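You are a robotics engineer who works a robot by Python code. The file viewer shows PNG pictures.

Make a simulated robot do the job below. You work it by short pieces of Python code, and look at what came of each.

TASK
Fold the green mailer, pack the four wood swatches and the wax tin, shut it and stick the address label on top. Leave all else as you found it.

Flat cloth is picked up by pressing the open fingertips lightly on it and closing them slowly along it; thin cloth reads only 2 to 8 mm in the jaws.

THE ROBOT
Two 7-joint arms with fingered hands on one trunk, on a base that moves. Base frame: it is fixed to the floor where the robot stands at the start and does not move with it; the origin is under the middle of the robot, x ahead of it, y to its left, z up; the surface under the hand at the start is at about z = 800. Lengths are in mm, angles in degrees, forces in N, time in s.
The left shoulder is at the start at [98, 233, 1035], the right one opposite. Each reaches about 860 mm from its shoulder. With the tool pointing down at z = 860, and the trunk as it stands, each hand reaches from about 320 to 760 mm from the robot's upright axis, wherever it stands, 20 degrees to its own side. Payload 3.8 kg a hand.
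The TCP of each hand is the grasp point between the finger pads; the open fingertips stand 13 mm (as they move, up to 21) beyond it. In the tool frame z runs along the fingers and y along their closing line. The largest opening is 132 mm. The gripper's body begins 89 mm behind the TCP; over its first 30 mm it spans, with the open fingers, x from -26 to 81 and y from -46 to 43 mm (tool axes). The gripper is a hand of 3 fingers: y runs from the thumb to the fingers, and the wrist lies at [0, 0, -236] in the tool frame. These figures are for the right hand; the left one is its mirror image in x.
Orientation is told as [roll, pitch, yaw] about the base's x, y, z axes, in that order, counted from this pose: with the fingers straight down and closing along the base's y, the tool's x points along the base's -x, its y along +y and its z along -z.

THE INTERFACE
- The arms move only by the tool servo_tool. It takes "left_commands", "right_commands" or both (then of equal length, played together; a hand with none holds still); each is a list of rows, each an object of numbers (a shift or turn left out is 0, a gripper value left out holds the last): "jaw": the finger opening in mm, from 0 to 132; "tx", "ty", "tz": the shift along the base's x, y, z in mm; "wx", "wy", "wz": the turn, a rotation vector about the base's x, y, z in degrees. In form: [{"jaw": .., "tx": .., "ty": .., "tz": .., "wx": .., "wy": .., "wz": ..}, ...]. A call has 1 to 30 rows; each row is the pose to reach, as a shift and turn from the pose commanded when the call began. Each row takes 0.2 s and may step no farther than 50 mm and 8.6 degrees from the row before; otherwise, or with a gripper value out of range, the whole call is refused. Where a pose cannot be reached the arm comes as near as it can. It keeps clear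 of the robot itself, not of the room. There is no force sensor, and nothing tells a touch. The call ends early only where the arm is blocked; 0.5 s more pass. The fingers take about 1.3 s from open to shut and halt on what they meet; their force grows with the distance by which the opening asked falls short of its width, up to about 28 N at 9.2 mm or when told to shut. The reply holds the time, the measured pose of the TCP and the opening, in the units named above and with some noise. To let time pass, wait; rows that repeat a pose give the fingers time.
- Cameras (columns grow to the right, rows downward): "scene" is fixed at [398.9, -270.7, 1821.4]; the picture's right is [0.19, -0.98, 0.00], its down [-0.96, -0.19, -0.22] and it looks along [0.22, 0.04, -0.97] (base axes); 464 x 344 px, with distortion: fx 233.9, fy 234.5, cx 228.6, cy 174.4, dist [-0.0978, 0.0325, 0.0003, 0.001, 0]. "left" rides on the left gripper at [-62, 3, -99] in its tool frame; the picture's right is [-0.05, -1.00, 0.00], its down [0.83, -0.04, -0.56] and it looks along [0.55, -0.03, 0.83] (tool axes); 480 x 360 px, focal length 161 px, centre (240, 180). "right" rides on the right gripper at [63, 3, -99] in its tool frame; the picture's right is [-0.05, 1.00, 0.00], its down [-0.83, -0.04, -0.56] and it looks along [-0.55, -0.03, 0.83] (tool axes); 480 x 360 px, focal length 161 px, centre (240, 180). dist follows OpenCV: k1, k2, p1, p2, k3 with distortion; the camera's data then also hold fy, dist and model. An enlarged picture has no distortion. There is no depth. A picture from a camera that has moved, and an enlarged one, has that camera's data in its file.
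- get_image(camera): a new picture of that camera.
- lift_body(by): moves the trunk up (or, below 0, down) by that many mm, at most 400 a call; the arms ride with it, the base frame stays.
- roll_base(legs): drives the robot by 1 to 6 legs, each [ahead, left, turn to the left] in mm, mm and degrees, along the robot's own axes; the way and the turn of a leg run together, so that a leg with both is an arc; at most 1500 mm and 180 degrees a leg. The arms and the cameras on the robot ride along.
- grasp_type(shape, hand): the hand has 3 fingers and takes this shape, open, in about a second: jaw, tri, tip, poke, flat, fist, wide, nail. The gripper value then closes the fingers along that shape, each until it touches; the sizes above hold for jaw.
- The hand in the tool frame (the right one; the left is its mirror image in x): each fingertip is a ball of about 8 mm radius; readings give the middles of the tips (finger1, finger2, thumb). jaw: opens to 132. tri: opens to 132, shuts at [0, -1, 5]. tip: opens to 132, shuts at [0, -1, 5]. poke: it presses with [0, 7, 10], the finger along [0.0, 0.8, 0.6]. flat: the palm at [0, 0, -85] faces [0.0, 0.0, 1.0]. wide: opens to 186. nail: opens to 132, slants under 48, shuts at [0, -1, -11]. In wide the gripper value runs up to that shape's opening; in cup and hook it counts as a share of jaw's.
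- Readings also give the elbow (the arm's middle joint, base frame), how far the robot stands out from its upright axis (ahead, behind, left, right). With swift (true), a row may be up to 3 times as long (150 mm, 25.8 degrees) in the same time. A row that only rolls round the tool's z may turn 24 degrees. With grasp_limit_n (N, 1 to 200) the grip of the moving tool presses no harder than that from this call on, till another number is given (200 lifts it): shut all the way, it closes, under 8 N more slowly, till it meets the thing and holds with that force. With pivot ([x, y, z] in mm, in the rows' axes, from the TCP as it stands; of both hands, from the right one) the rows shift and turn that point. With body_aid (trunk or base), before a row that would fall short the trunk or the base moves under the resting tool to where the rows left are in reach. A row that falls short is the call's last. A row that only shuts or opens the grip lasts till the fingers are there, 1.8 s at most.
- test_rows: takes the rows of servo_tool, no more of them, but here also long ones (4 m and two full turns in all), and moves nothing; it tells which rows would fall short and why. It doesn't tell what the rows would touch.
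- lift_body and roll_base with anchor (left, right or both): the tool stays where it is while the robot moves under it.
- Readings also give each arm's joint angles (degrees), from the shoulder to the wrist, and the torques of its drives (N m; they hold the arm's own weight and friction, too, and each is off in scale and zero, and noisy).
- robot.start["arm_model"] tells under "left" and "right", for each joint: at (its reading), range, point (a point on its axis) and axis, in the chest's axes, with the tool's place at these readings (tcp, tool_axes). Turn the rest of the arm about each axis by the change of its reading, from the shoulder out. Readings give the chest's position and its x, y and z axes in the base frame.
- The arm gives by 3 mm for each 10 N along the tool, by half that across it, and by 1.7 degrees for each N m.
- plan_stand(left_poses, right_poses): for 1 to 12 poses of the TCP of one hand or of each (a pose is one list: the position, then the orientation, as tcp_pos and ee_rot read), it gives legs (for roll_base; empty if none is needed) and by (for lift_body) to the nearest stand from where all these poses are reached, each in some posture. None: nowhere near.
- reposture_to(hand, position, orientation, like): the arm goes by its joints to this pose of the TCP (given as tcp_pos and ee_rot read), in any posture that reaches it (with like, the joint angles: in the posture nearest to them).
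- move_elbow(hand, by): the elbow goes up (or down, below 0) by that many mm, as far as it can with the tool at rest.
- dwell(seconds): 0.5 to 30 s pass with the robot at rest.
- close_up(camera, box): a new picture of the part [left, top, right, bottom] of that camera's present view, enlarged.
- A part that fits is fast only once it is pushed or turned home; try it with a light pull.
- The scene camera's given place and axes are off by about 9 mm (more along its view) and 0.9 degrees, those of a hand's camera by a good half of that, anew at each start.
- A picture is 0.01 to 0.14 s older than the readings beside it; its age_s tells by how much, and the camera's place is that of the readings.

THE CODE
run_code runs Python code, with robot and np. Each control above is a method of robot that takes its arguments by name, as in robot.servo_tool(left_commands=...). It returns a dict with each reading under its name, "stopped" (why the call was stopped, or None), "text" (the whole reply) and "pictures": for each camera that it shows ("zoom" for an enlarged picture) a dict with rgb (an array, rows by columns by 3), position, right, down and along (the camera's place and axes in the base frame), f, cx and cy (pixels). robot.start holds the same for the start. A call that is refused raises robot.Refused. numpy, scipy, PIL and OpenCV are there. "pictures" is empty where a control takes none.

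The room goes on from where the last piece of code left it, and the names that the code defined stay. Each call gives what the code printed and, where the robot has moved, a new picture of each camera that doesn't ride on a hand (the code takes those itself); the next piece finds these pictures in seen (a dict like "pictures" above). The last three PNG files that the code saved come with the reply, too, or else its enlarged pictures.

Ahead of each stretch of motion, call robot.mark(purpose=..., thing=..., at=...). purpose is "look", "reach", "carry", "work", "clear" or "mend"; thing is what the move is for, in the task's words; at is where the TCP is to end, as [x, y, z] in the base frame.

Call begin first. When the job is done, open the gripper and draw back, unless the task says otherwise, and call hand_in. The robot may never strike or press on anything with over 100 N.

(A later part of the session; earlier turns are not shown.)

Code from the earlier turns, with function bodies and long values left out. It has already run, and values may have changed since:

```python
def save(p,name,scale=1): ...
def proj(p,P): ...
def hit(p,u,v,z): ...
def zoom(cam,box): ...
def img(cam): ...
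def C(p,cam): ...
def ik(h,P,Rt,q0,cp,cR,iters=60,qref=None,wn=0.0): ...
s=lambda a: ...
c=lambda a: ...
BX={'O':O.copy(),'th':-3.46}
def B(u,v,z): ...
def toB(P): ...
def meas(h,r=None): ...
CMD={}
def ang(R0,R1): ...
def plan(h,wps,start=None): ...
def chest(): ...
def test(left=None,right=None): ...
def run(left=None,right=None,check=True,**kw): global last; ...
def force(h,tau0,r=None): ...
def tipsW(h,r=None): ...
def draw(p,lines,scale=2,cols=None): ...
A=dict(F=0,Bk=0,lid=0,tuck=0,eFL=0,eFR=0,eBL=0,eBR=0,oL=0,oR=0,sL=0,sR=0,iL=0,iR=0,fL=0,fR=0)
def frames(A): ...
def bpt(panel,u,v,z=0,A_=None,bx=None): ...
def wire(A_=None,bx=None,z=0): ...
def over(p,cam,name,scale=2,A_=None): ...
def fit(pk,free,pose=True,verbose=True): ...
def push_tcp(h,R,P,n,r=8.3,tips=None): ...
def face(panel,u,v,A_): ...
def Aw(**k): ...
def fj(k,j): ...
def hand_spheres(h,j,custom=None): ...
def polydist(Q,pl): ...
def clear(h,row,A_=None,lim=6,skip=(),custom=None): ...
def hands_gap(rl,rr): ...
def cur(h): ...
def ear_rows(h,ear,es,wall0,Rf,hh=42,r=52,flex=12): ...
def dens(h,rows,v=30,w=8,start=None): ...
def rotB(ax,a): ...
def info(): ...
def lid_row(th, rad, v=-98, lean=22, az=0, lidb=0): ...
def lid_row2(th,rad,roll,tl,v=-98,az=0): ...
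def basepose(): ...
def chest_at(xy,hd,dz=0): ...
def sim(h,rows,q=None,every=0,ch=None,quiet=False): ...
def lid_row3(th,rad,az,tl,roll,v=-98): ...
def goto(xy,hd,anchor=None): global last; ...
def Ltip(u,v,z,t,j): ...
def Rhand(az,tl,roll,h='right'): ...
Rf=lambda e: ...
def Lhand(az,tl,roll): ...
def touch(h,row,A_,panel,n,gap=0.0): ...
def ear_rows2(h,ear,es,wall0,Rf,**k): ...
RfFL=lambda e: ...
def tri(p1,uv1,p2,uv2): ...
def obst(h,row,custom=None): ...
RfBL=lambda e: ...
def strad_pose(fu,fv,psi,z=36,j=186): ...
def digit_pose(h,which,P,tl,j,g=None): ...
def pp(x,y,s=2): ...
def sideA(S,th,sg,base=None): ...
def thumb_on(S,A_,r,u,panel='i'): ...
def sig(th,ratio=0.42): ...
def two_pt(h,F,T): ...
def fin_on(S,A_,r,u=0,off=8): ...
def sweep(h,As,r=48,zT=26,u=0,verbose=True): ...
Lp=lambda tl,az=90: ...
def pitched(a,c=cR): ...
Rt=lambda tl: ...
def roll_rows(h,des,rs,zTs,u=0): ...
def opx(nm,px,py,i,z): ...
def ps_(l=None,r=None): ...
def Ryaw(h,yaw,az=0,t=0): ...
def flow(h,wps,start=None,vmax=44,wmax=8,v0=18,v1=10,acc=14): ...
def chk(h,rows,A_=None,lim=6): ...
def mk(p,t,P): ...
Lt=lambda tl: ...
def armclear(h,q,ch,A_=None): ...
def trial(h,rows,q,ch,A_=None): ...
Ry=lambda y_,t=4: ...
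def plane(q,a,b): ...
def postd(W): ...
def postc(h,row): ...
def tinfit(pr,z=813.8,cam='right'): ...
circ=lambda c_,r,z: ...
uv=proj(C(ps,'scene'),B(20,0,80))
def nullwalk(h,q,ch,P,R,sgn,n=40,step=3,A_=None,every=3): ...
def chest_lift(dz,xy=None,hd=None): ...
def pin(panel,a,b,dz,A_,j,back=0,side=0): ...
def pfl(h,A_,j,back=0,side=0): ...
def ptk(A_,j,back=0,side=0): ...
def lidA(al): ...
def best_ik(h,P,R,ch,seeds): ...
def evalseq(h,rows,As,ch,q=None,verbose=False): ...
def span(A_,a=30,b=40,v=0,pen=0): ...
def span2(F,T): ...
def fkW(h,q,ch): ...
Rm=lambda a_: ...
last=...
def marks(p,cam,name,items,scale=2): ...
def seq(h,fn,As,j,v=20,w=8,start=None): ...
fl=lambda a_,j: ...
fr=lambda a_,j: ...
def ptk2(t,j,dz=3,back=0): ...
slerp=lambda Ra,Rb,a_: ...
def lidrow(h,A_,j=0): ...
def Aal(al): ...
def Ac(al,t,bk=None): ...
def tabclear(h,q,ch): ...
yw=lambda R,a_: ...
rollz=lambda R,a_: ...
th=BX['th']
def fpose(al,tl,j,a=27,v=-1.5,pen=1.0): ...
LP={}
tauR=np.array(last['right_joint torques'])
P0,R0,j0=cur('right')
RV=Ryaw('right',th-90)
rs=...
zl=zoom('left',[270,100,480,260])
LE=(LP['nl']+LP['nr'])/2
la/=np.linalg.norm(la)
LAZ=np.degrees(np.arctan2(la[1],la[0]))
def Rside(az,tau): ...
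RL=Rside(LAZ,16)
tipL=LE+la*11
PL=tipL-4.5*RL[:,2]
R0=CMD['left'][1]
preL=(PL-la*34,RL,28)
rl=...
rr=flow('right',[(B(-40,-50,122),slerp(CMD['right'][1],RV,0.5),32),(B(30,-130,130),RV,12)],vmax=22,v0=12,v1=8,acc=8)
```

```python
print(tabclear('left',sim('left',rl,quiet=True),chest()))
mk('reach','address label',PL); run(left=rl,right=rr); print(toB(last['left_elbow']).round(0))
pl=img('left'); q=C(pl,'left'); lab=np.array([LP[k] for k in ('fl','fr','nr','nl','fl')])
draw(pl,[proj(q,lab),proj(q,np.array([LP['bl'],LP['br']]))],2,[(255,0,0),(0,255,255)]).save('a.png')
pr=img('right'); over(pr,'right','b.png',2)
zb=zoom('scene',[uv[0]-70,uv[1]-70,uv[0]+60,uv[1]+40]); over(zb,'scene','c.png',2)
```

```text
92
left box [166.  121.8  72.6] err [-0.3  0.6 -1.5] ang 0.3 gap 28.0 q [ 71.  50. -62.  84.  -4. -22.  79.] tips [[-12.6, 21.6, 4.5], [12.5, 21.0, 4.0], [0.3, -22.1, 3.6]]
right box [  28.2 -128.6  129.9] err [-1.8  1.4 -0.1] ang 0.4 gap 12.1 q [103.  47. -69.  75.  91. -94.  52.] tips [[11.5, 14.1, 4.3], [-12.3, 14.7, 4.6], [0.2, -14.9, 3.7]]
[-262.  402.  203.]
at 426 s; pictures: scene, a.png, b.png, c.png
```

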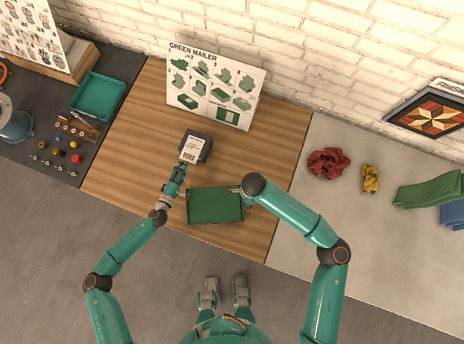

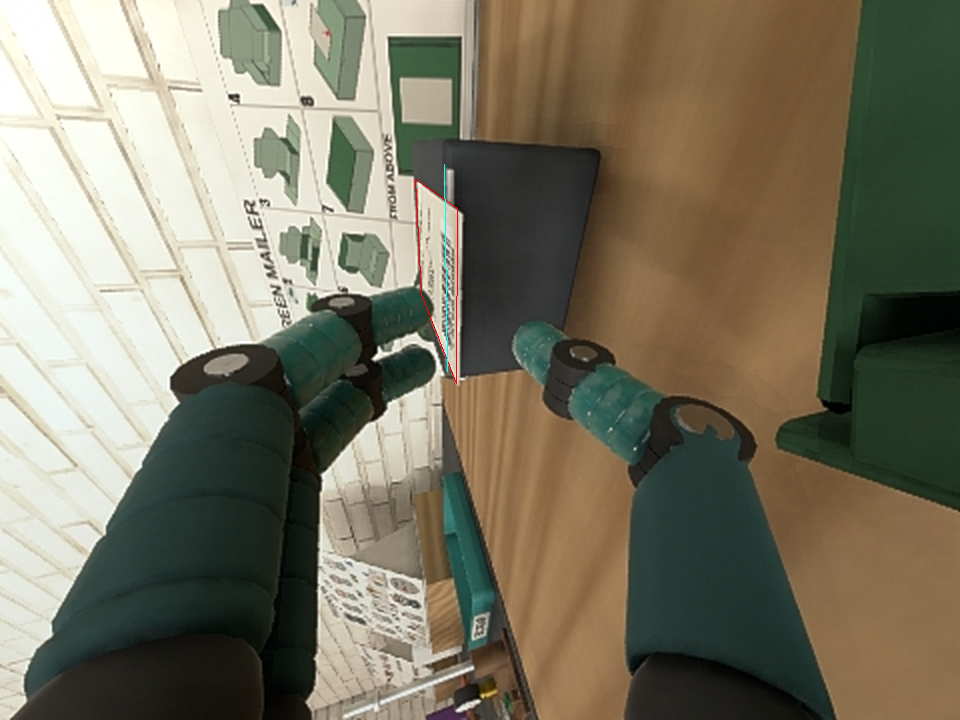

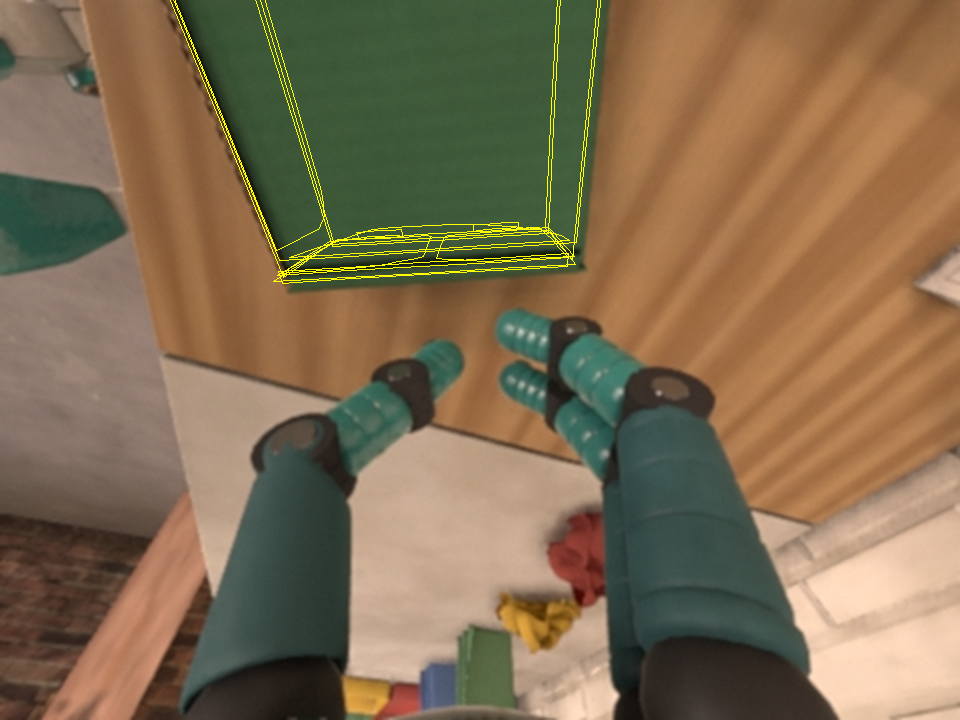

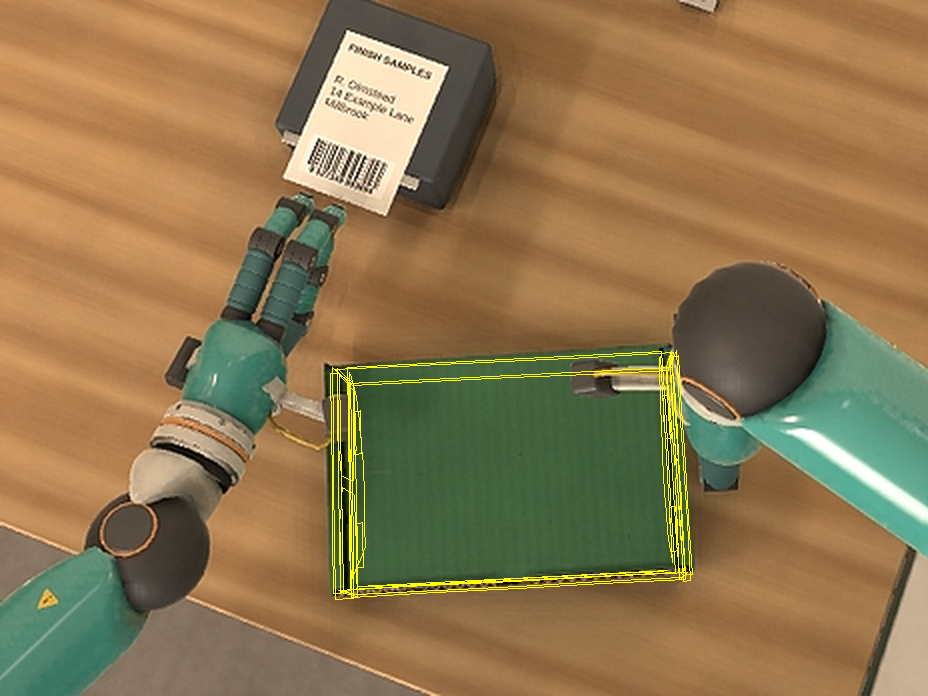

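```python
Pg=PL+[0,0,0.8]
rl=plan('left',[(Pg-la*18,RL,24,18),(Pg-la*6,RL,19,13),(Pg,RL,14,8),(Pg,RL,9,5)])
chk('left',rl,lim=10); run(left=rl)
print((tipsW('left')-LE)@np.stack([la,np.cross([0,0,1],la),[0,0,1]],1))
zl=zoom('left',[160,60,320,220]); save(zl,'a.png',2)
```

```text
0 [601. -48. 878.] 24 {} {'label': ('f1tip', 10.9)}
1 [612. -50. 878.] 19 {} {'label': ('thtip', 6.5)}
2 [618. -51. 878.] 14 {} {'label': ('thtip', 4.0)}
3 [618. -51. 878.] 9 {} {'label': ('thtip', 1.6)}
left box [197.3 108.6  74.5] err [-0.2  0.9 -0.4] ang 0.3 gap 8.2 q [ 75.  45. -63.  75.  -2. -19.  77.] tips [[-11.6, 12.3, 4.9], [12.5, 12.0, 5.2], [-0.1, -10.5, 3.2]]
[[ 14.15549748 -10.86136898  12.07798841]
 [ 14.49327165  13.23775755  11.74934123]
 [  6.33730847   0.71888363  -9.36387881]]
at 428 s; pictures: scene, a.png
```

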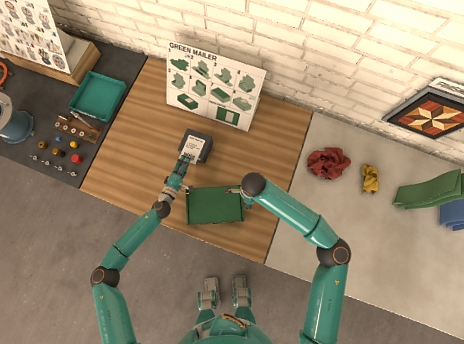

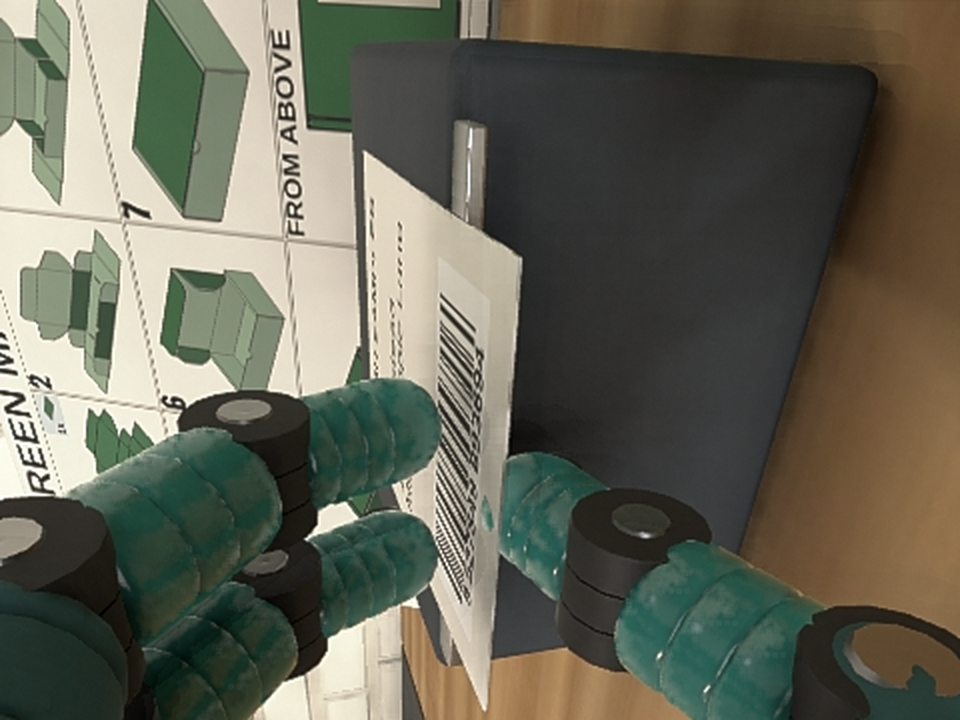

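```python
Pg2=Pg+[0,0,-2.2]+la*3.2
rl=plan('left',[(Pg+[0,0,-2.2]+la*1.2,RL,9,5),(Pg2,RL,6,5),(Pg2,RL,0,5),(Pg2,RL,0,5)])
run(left=rl)
print(((tipsW('left')-LE)@np.stack([la,np.cross([0,0,1],la),[0,0,1]],1)).round(1))
zl=zoom('left',[160,60,320,220]); save(zl,'a.png',2); z3=zoom('scene',[168,122,224,170]); save(z3,'c.png',2); tauL=np.array(last['left_joint torques'])
```

```text
left box [200.7 104.7  73.3] err [ 0.3 -1.7  0.6] ang 0.4 gap 6.1 q [ 75.  44. -63.  74.  -3. -18.  77.] tips [[-12.9, 6.4, 3.4], [11.0, 6.6, 2.7], [0.3, -4.8, 0.7]]
[[ 15.8 -14.3   5.6]
 [ 15.3   9.6   6. ]
 [ 10.2  -1.1  -4.4]]
at 429 s; pictures: scene, a.png, c.png
```

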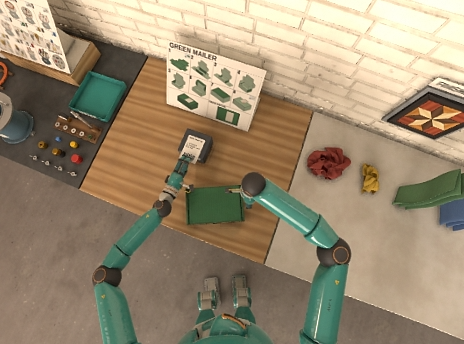

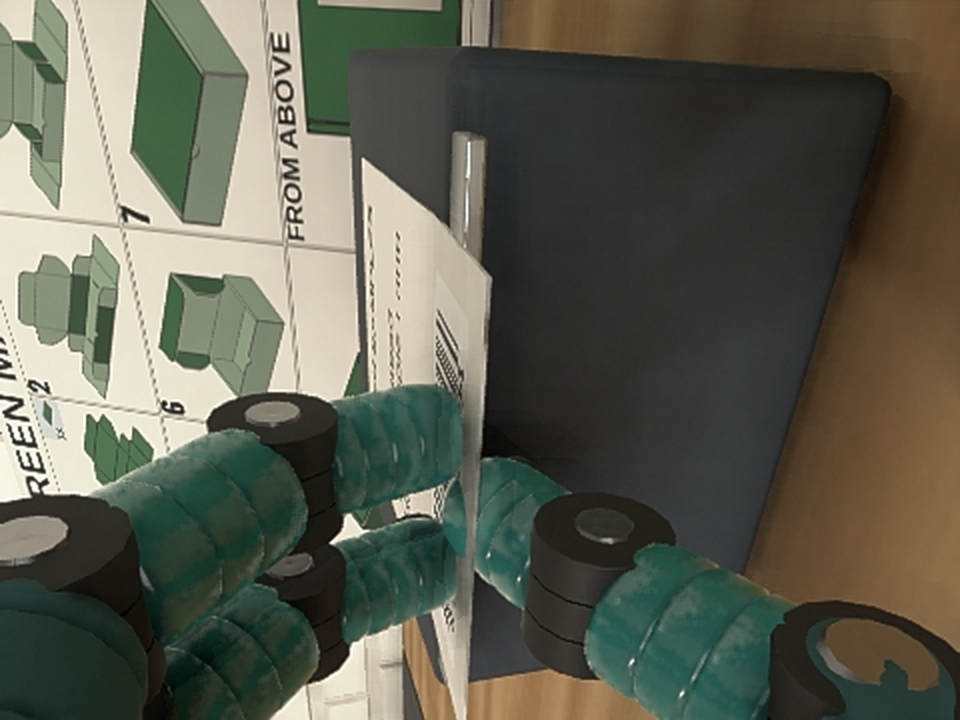

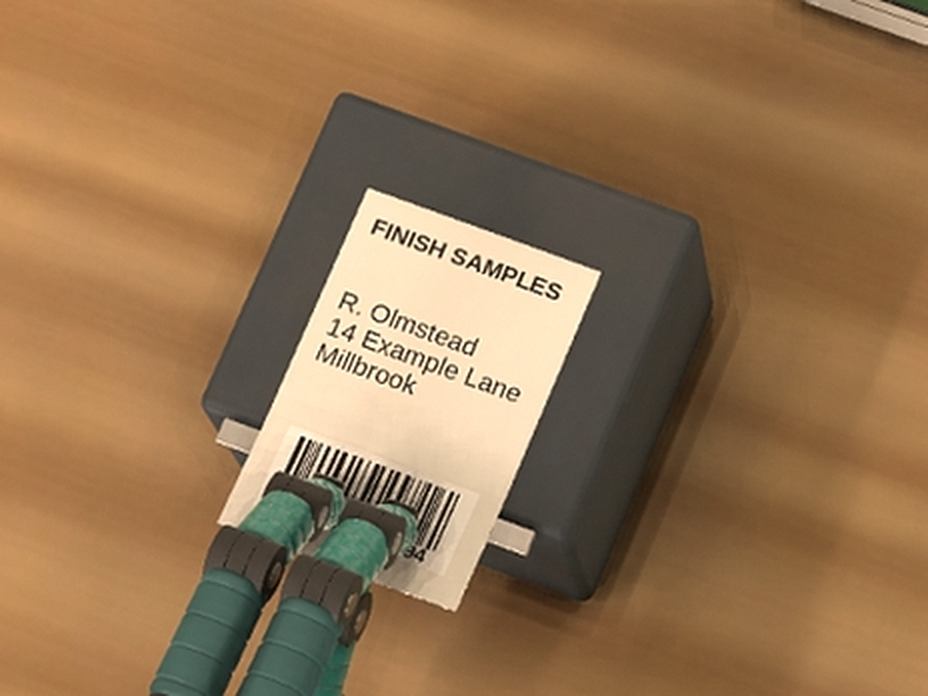

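```python
tip0=Pg2+4.5*RL[:,2]
def lpose(dx,dz,tau,az=LAZ): R=Rside(az,tau); return (tip0+la*dx+[0,0,dz]-4.5*R[:,2],R,0)
rl=[lpose(0.6,4,17),lpose(2,10,18),lpose(3.6,16,19),lpose(5.2,22,20)]
mk('work','peel the address label',lpose(12,55,20)[0]); run(left=rl,grasp_limit_n=14); print(force('left',tauL))
zl=zoom('left',[140,40,340,240]); save(zl,'a.png',2); z3=zoom('scene',[168,122,224,170]); save(z3,'c.png',2); pr=img('right'); save(pr,'b.png',2)
```

```text
left box [204.7 104.5  94.7] err [-0.6  0.2 -0.3] ang 0.1 gap 4.2 q [ 84.  48. -72.  75.  11. -21.  75.] tips [[-11.6, 7.5, 4.0], [11.4, 7.5, 3.5], [0.0, -5.7, 2.9]]
[-7.3  1.4 -3.6]
at 431 s; pictures: scene, a.png, c.png, b.png
```

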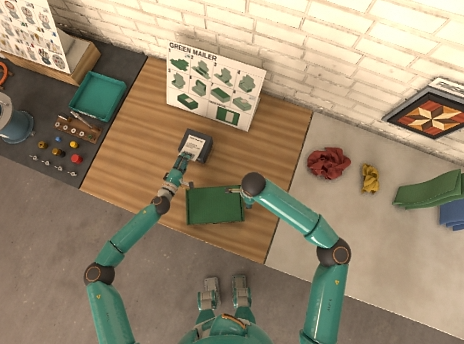

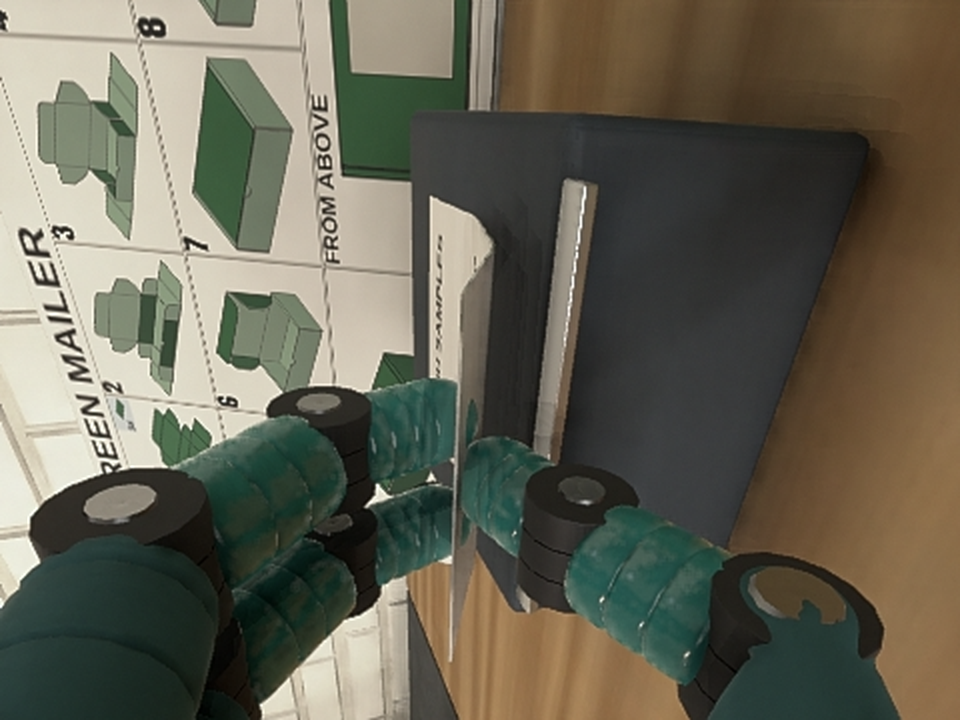

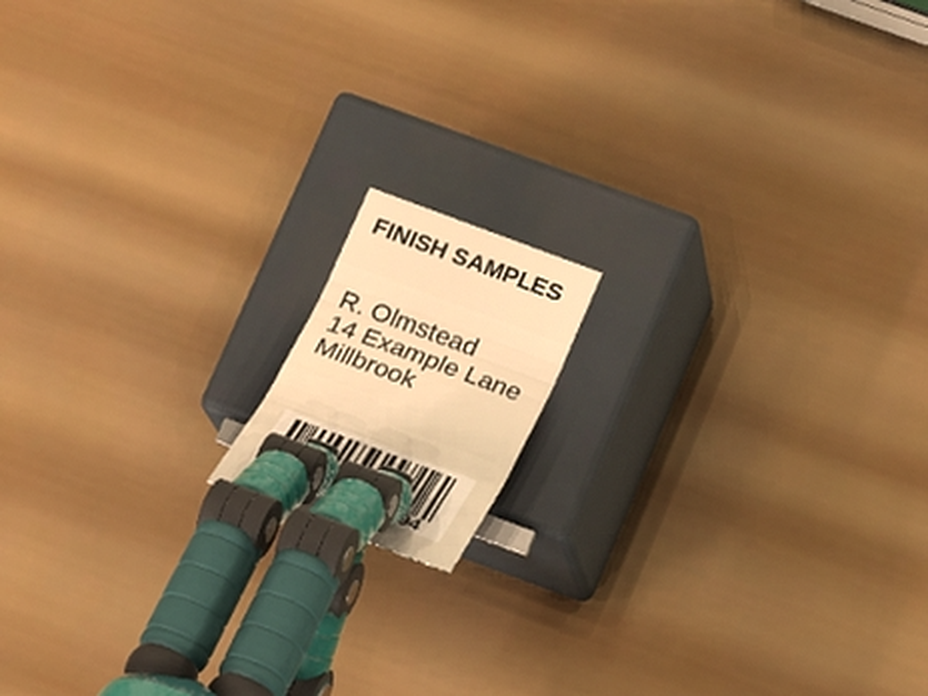

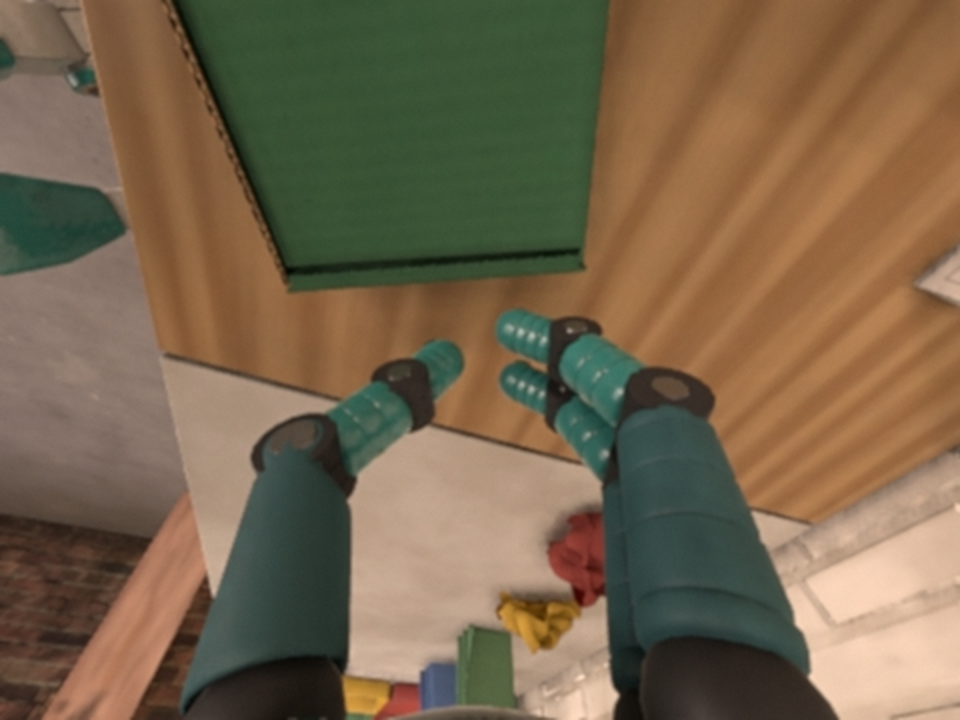

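```python
rl=[lpose(7.5,30,20),lpose(10,39,20),lpose(12.5,48,20),lpose(14,57,20),lpose(13,66,19),lpose(9,75,17),lpose(3,82,15)]
run(left=rl); print(force('left',tauL))
pl=img('left'); save(pl,'a.png',2); z3=zoom('scene',[160,116,226,172]); save(z3,'c.png',2)
```

```text
left box [204.6 106.8 155.1] err [1.5 1.6 0.4] ang 0.0 gap 3.9 q [ 85.  51. -69.  81.   8. -23.  77.] tips [[-11.6, 7.5, 4.0], [11.4, 7.5, 3.5], [0.4, -6.8, 0.9]]
[-7.2  2.2 -3.7]
at 433 s; pictures: scene, a.png, c.png
```

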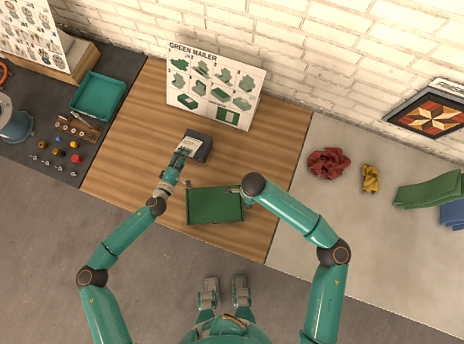

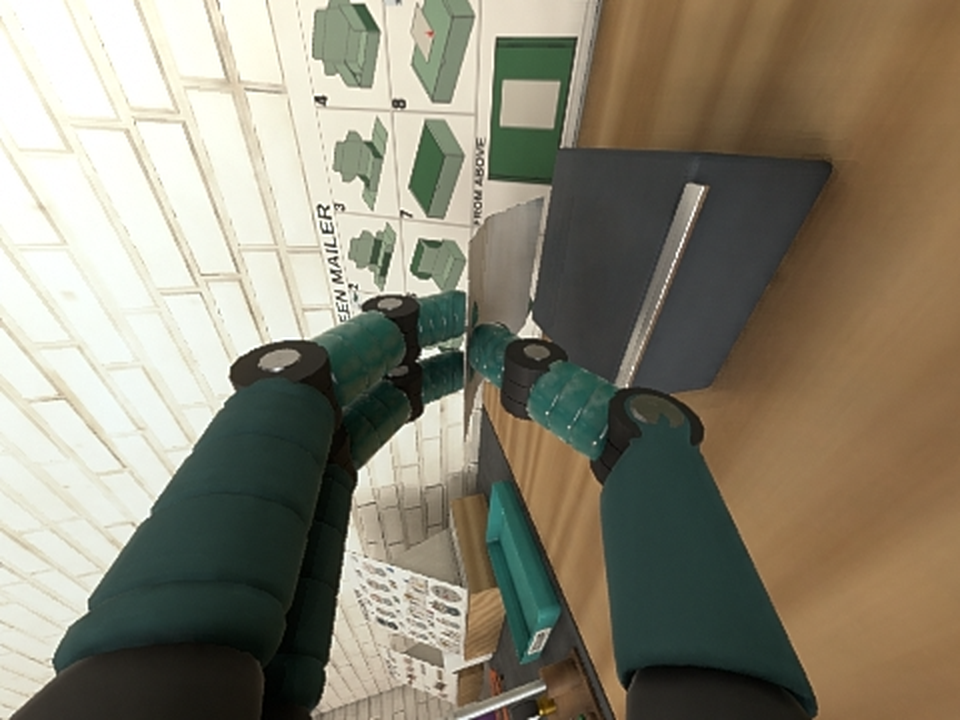

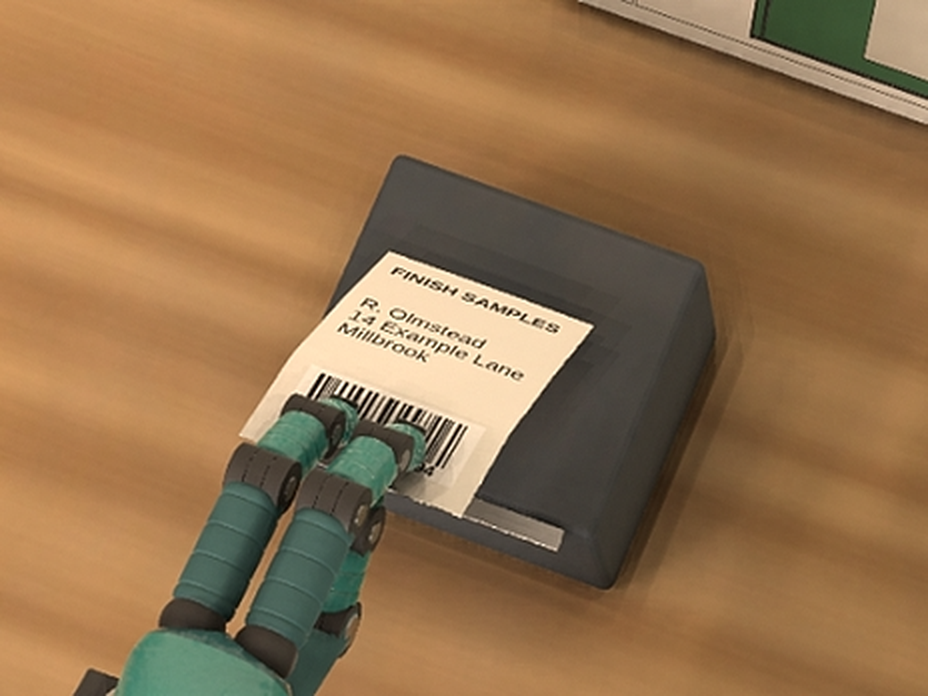

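```python
zl=zoom('left',[190,80,330,230]); save(zl,'a.png',2)
ql_,q3=C(pl,'left'),C(z3,'scene'); Pm,Rm_=meas('left')
for n,a_,b_ in (('fl',(528,335),(388,251)),('fr',(543,197),(594,324)),('nr',(470,235),(463,518)),('nl',(468,440),(238,434))):
    P,e=tri(ql_,pp(*a_),q3,pp(*b_)); print(n,P.round(1),round(e,1),'tool',((P-Pm)@Rm_).round(1))
zb=zoom('scene',[uv[0]-45,uv[1]-28,uv[0]+45,uv[1]+40]); save(zb,'c.png',2)
zr=zoom('right',[60,0,340,170]); save(zr,'b.png',2)
```

```text
fl [714.1 -22.4 897.1] 6.7 tool [ 41.3 -37.5  96.1]
fr [ 702.7 -101.5  899.8] 0.2 tool [-38.6 -34.6  96.3]
nr [610.9 -87.9 962.9] 1.1 tool [-39.5   2.3  -9.6]
nl [624.7 -11.5 960.3] 2.3 tool [38.1  0.2 -7.2]
at 433 s; pictures: a.png, c.png, b.png
```

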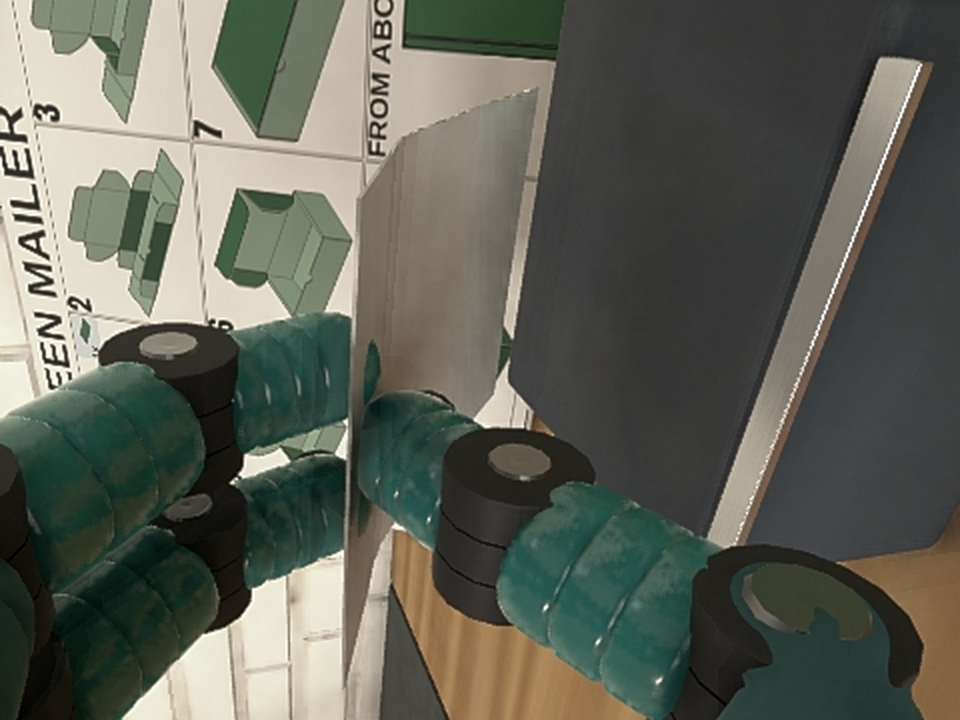

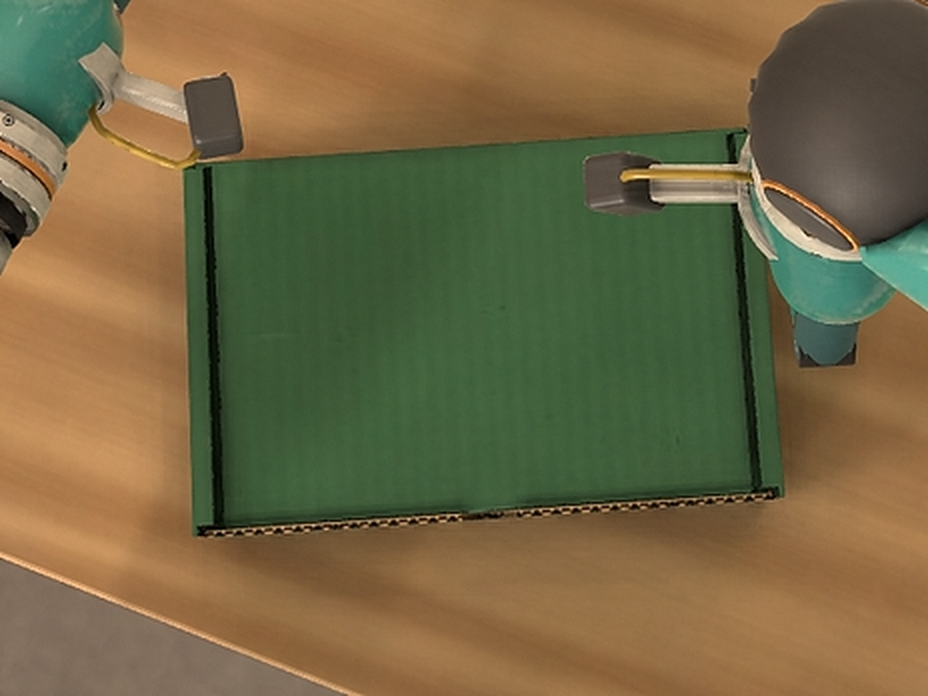

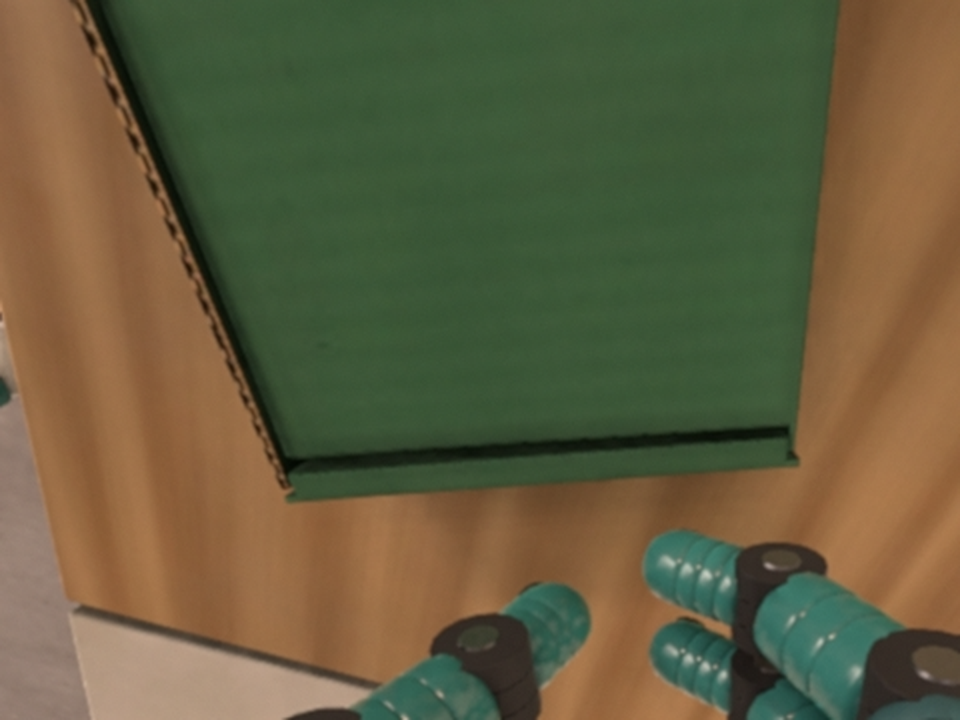

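```python
qb,qr_=C(zb,'scene'),C(zr,'right')
for a_,b_ in (((287,501),(784,497)),((799,463),(749,128))):
    P,e=tri(qr_,pp(*a_),qb,pp(*b_)); print(toB(P).round(1),round(e,1))
cs=np.array([hit(qb,*pp(*x_),876.5) for x_ in ((193,536),(784,497),(749,128),(183,165))]); print(toB(cs).round(1))
d_=(cs[0]-cs[1])+(cs[3]-cs[2]); thn=np.degrees(np.arctan2(d_[1],d_[0]))-90; print(toB(cs.mean(0)).round(1),thn)
BX['O']=np.array([*cs.mean(0)[:2],803.1]); BX['th']=th=float(thn); A['F']=90.3; A['Bk']=90; A['lid']=90.6
def hold(u,v,z,tau,j=0,daz=0): return (B(u,v,z),Rside(th+daz,tau),j)
Hv=hold(-27,-20,146,15); R0=CMD['left'][1]
rl=flow('left',[(B(140,75,160),slerp(R0,Hv[1],0.3),0),(B(30,0,156),slerp(R0,Hv[1],0.85),0),Hv],vmax=28,v0=10,v1=7,acc=7)
print(len(rl),min(hands_gap(r,cur('right'))[2] for r in rl)); sim('left',rl); print(test(rl,None))
```

```text
[ -68.8 -117.8   74.6] 2.9
[  75.6 -111.1   90.1] 1.3
[[ -72.5  117.1   73.4]
 [ -69.4 -116.5   73.4]
 [  78.8 -111.9   73.4]
 [  75.3  119.1   73.4]]
[ 3.1  1.9 73.4] 15.446967365012682
13 45
left n 13 worst err, margin [ 0.  15.4] end q [  68.   21.  -61.  117.  -22. -100.   72.]
True
at 433 s; pictures: scene
```

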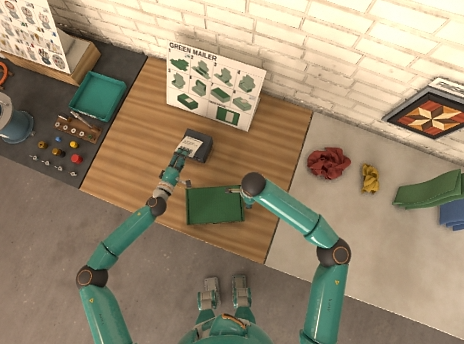

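```python
mk('carry','address label',hold(-44,-20,97,28)[0]); run(left=rl)
tgt=np.array([B(57,18,72.5),B(57,-58,72.5),B(-57,-58,71.5),B(-57,18,71.5),B(57,18,72.5)])
zb=zoom('scene',[uv[0]-45,uv[1]-28,uv[0]+45,uv[1]+40]); draw(zb,[proj(C(zb,'scene'),tgt)],2,[(255,0,0)]).save('c.png')
pl=img('left'); draw(pl,[proj(C(pl,'left'),tgt)],2,[(255,0,0)]).save('a.png')
pr=img('right'); draw(pr,[proj(C(pr,'right'),tgt)],2,[(255,0,0)]).save('b.png')
```

```text
left box [-28.6 -19.  144.3] err [-1.6  1.  -1.7] ang 0.2 gap 3.7 q [  79.   27.  -72.  118.  -13. -104.   86.] tips [[-11.6, 7.5, 4.0], [11.4, 7.5, 3.5], [0.3, -5.3, 1.9]]
at 436 s; pictures: scene, c.png, a.png, b.png
```

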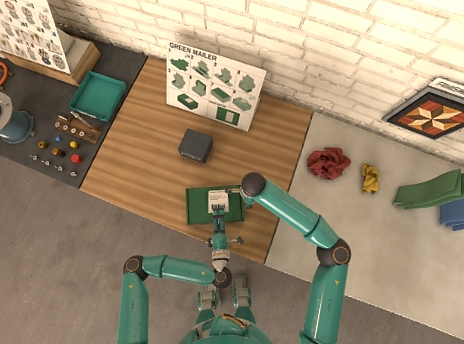

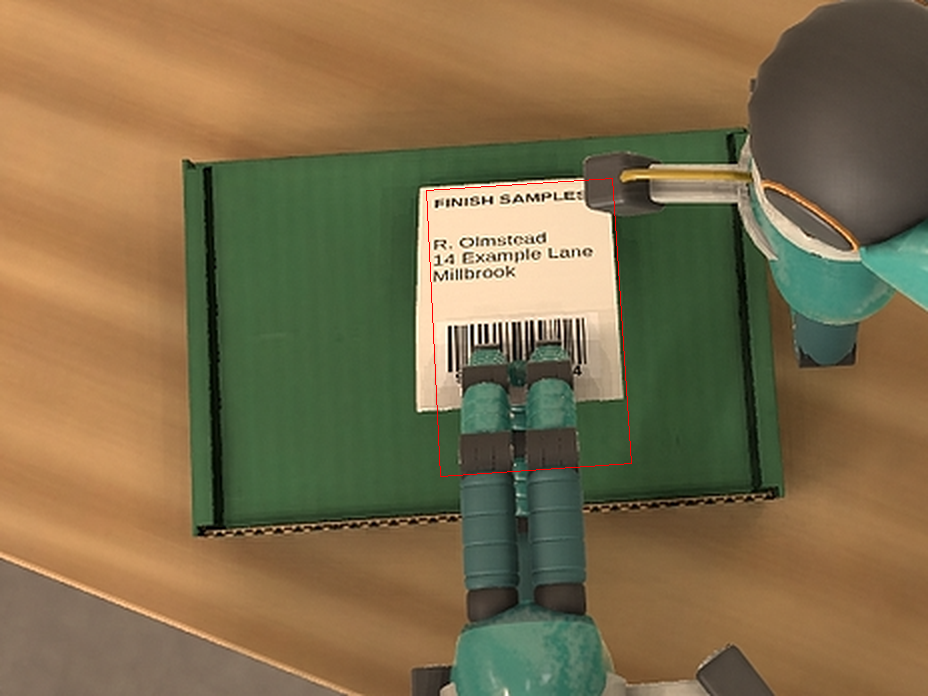

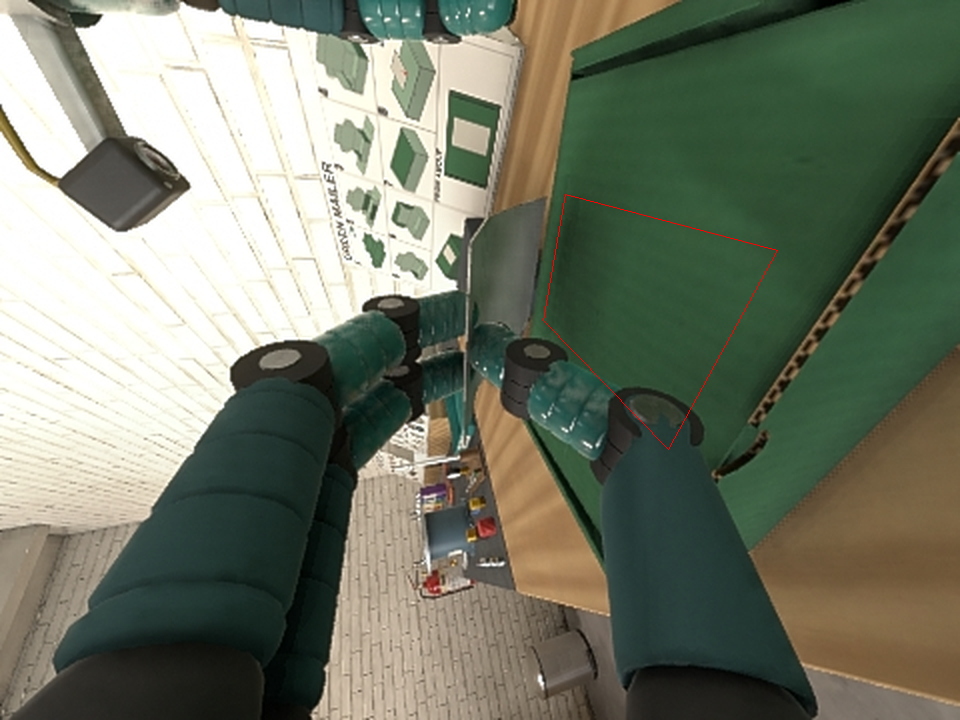

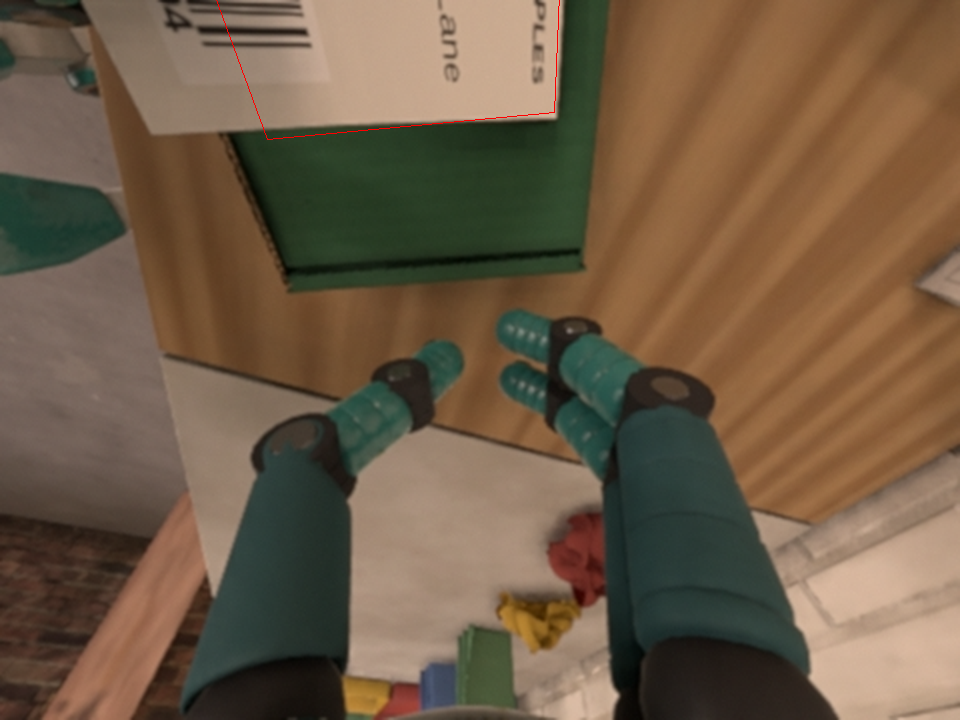

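```python
qb,ql_,qr_=C(zb,'scene'),C(pl,'left'),C(pr,'right')
P,e=tri(ql_,pp(546,198),qr_,pp(557,120)); zf=P[2]; print('fr',toB(P).round(1),round(e,1))
P,e=tri(ql_,pp(469,236),qr_,pp(155,134)); zn=P[2]; print('nr',toB(P).round(1),round(e,1))
print('scene fl',toB(hit(qb,*pp(420,186),zf)).round(1),'far edge pt',toB(hit(qb,*pp(582,177),zf)).round(1),'nl',toB(hit(qb,*pp(417,412),zn)).round(1),'nr',toB(hit(qb,*pp(623,400),zn)).round(1))
print('box by right cam',[toB(hit(qr_,*pp(*x_),876.7)).round(1) for x_ in ((288,292),(586,269))],'by left cam',[toB(hit(ql_,*pp(*x_),876.7)).round(1) for x_ in ((572,52),)],toB(hit(ql_,*pp(740,450),875.6)).round(1))
```

```text
fr [ 55.5 -58.5  84.9] 4.6
nr [-36.5 -58.8 149.3] 1.8
scene fl [57.4 19.4 84.9] far edge pt [ 56.8 -45.7  84.9] nl [-35.3  19.7 149.3] nr [-35.9 -56.  149.3]
box by right cam [array([ -73.5, -120.2,   73.6]), array([  75.1, -119.4,   73.6])] by left cam [array([  73.4, -117.4,   73.6])] [-76.6  -3.8  72.5]
at 436 s; pictures: none, as the robot has not moved
```

```python
vL=-21.3
keys=[(-28,140,15),(-28.5,133,15),(-32,126,17),(-36.5,118,20),(-40,110,23),(-42.8,103,26),(-44.2,98,28)]
rl=[hold(u_,vL,z_,t_) for u_,z_,t_ in keys]
print([clear('left',(r[0],r[1],3),lim=8) for r in rl[-2:]])
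RV=Ryaw('right',th-90)
rr=flow('right',[(B(38,-62,116),RV,4),(B(39,-21,94),RV,2)],vmax=22,v0=8,v1=8,acc=7); rr=[cur('right')]*max(0,9-len(rr))+rr
rlp=rl+[rl[-1]]*(len(rr)-len(rl)); print(len(rr),min(hands_gap(a_,b_)[2] for a_,b_ in zip(rlp,rr)),[toB(r[0]).round(0).tolist() for r in rr])
run(left=rl,right=rr)
zb=zoom('scene',[uv[0]-45,uv[1]-28,uv[0]+45,uv[1]+40]); draw(zb,[proj(C(zb,'scene'),tgt)],2,[(255,0,0)]).save('c.png')
pl=img('left'); draw(pl,[proj(C(pl,'left'),tgt)],2,[(255,0,0)]).save('a.png')
pr=img('right'); draw(pr,[proj(C(pr,'right'),tgt)],2,[(255,0,0)]).save('b.png')
```

```text
[{}, {'F': ('th_2', 7.1)}]
9 32 [[25.0, -132.0, 130.0], [27.0, -125.0, 130.0], [30.0, -112.0, 128.0], [34.0, -93.0, 125.0], [36.0, -74.0, 120.0], [39.0, -56.0, 114.0], [39.0, -39.0, 105.0], [39.0, -27.0, 98.0], [39.0, -21.0, 94.0]]
left box [-43.2 -21.   96.3] err [ 1.   0.3 -1.7] ang 0.2 gap 3.7 q [  76.   26.  -69.  117.   -2. -104.   85.] tips [[-11.6, 7.5, 4.0], [11.4, 7.5, 3.5], [0.3, -5.3, 1.9]]
right box [ 38.7 -22.1  95.4] err [-0.3 -1.1  1.4] ang 0.3 gap 0.0 q [106.  28. -72.  56.  88. -90.  52.] tips [[12.0, 5.5, 4.8], [-12.4, 4.8, 4.9], [-0.3, -3.5, 2.9]]
at 438 s; pictures: scene, c.png, a.png, b.png
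```

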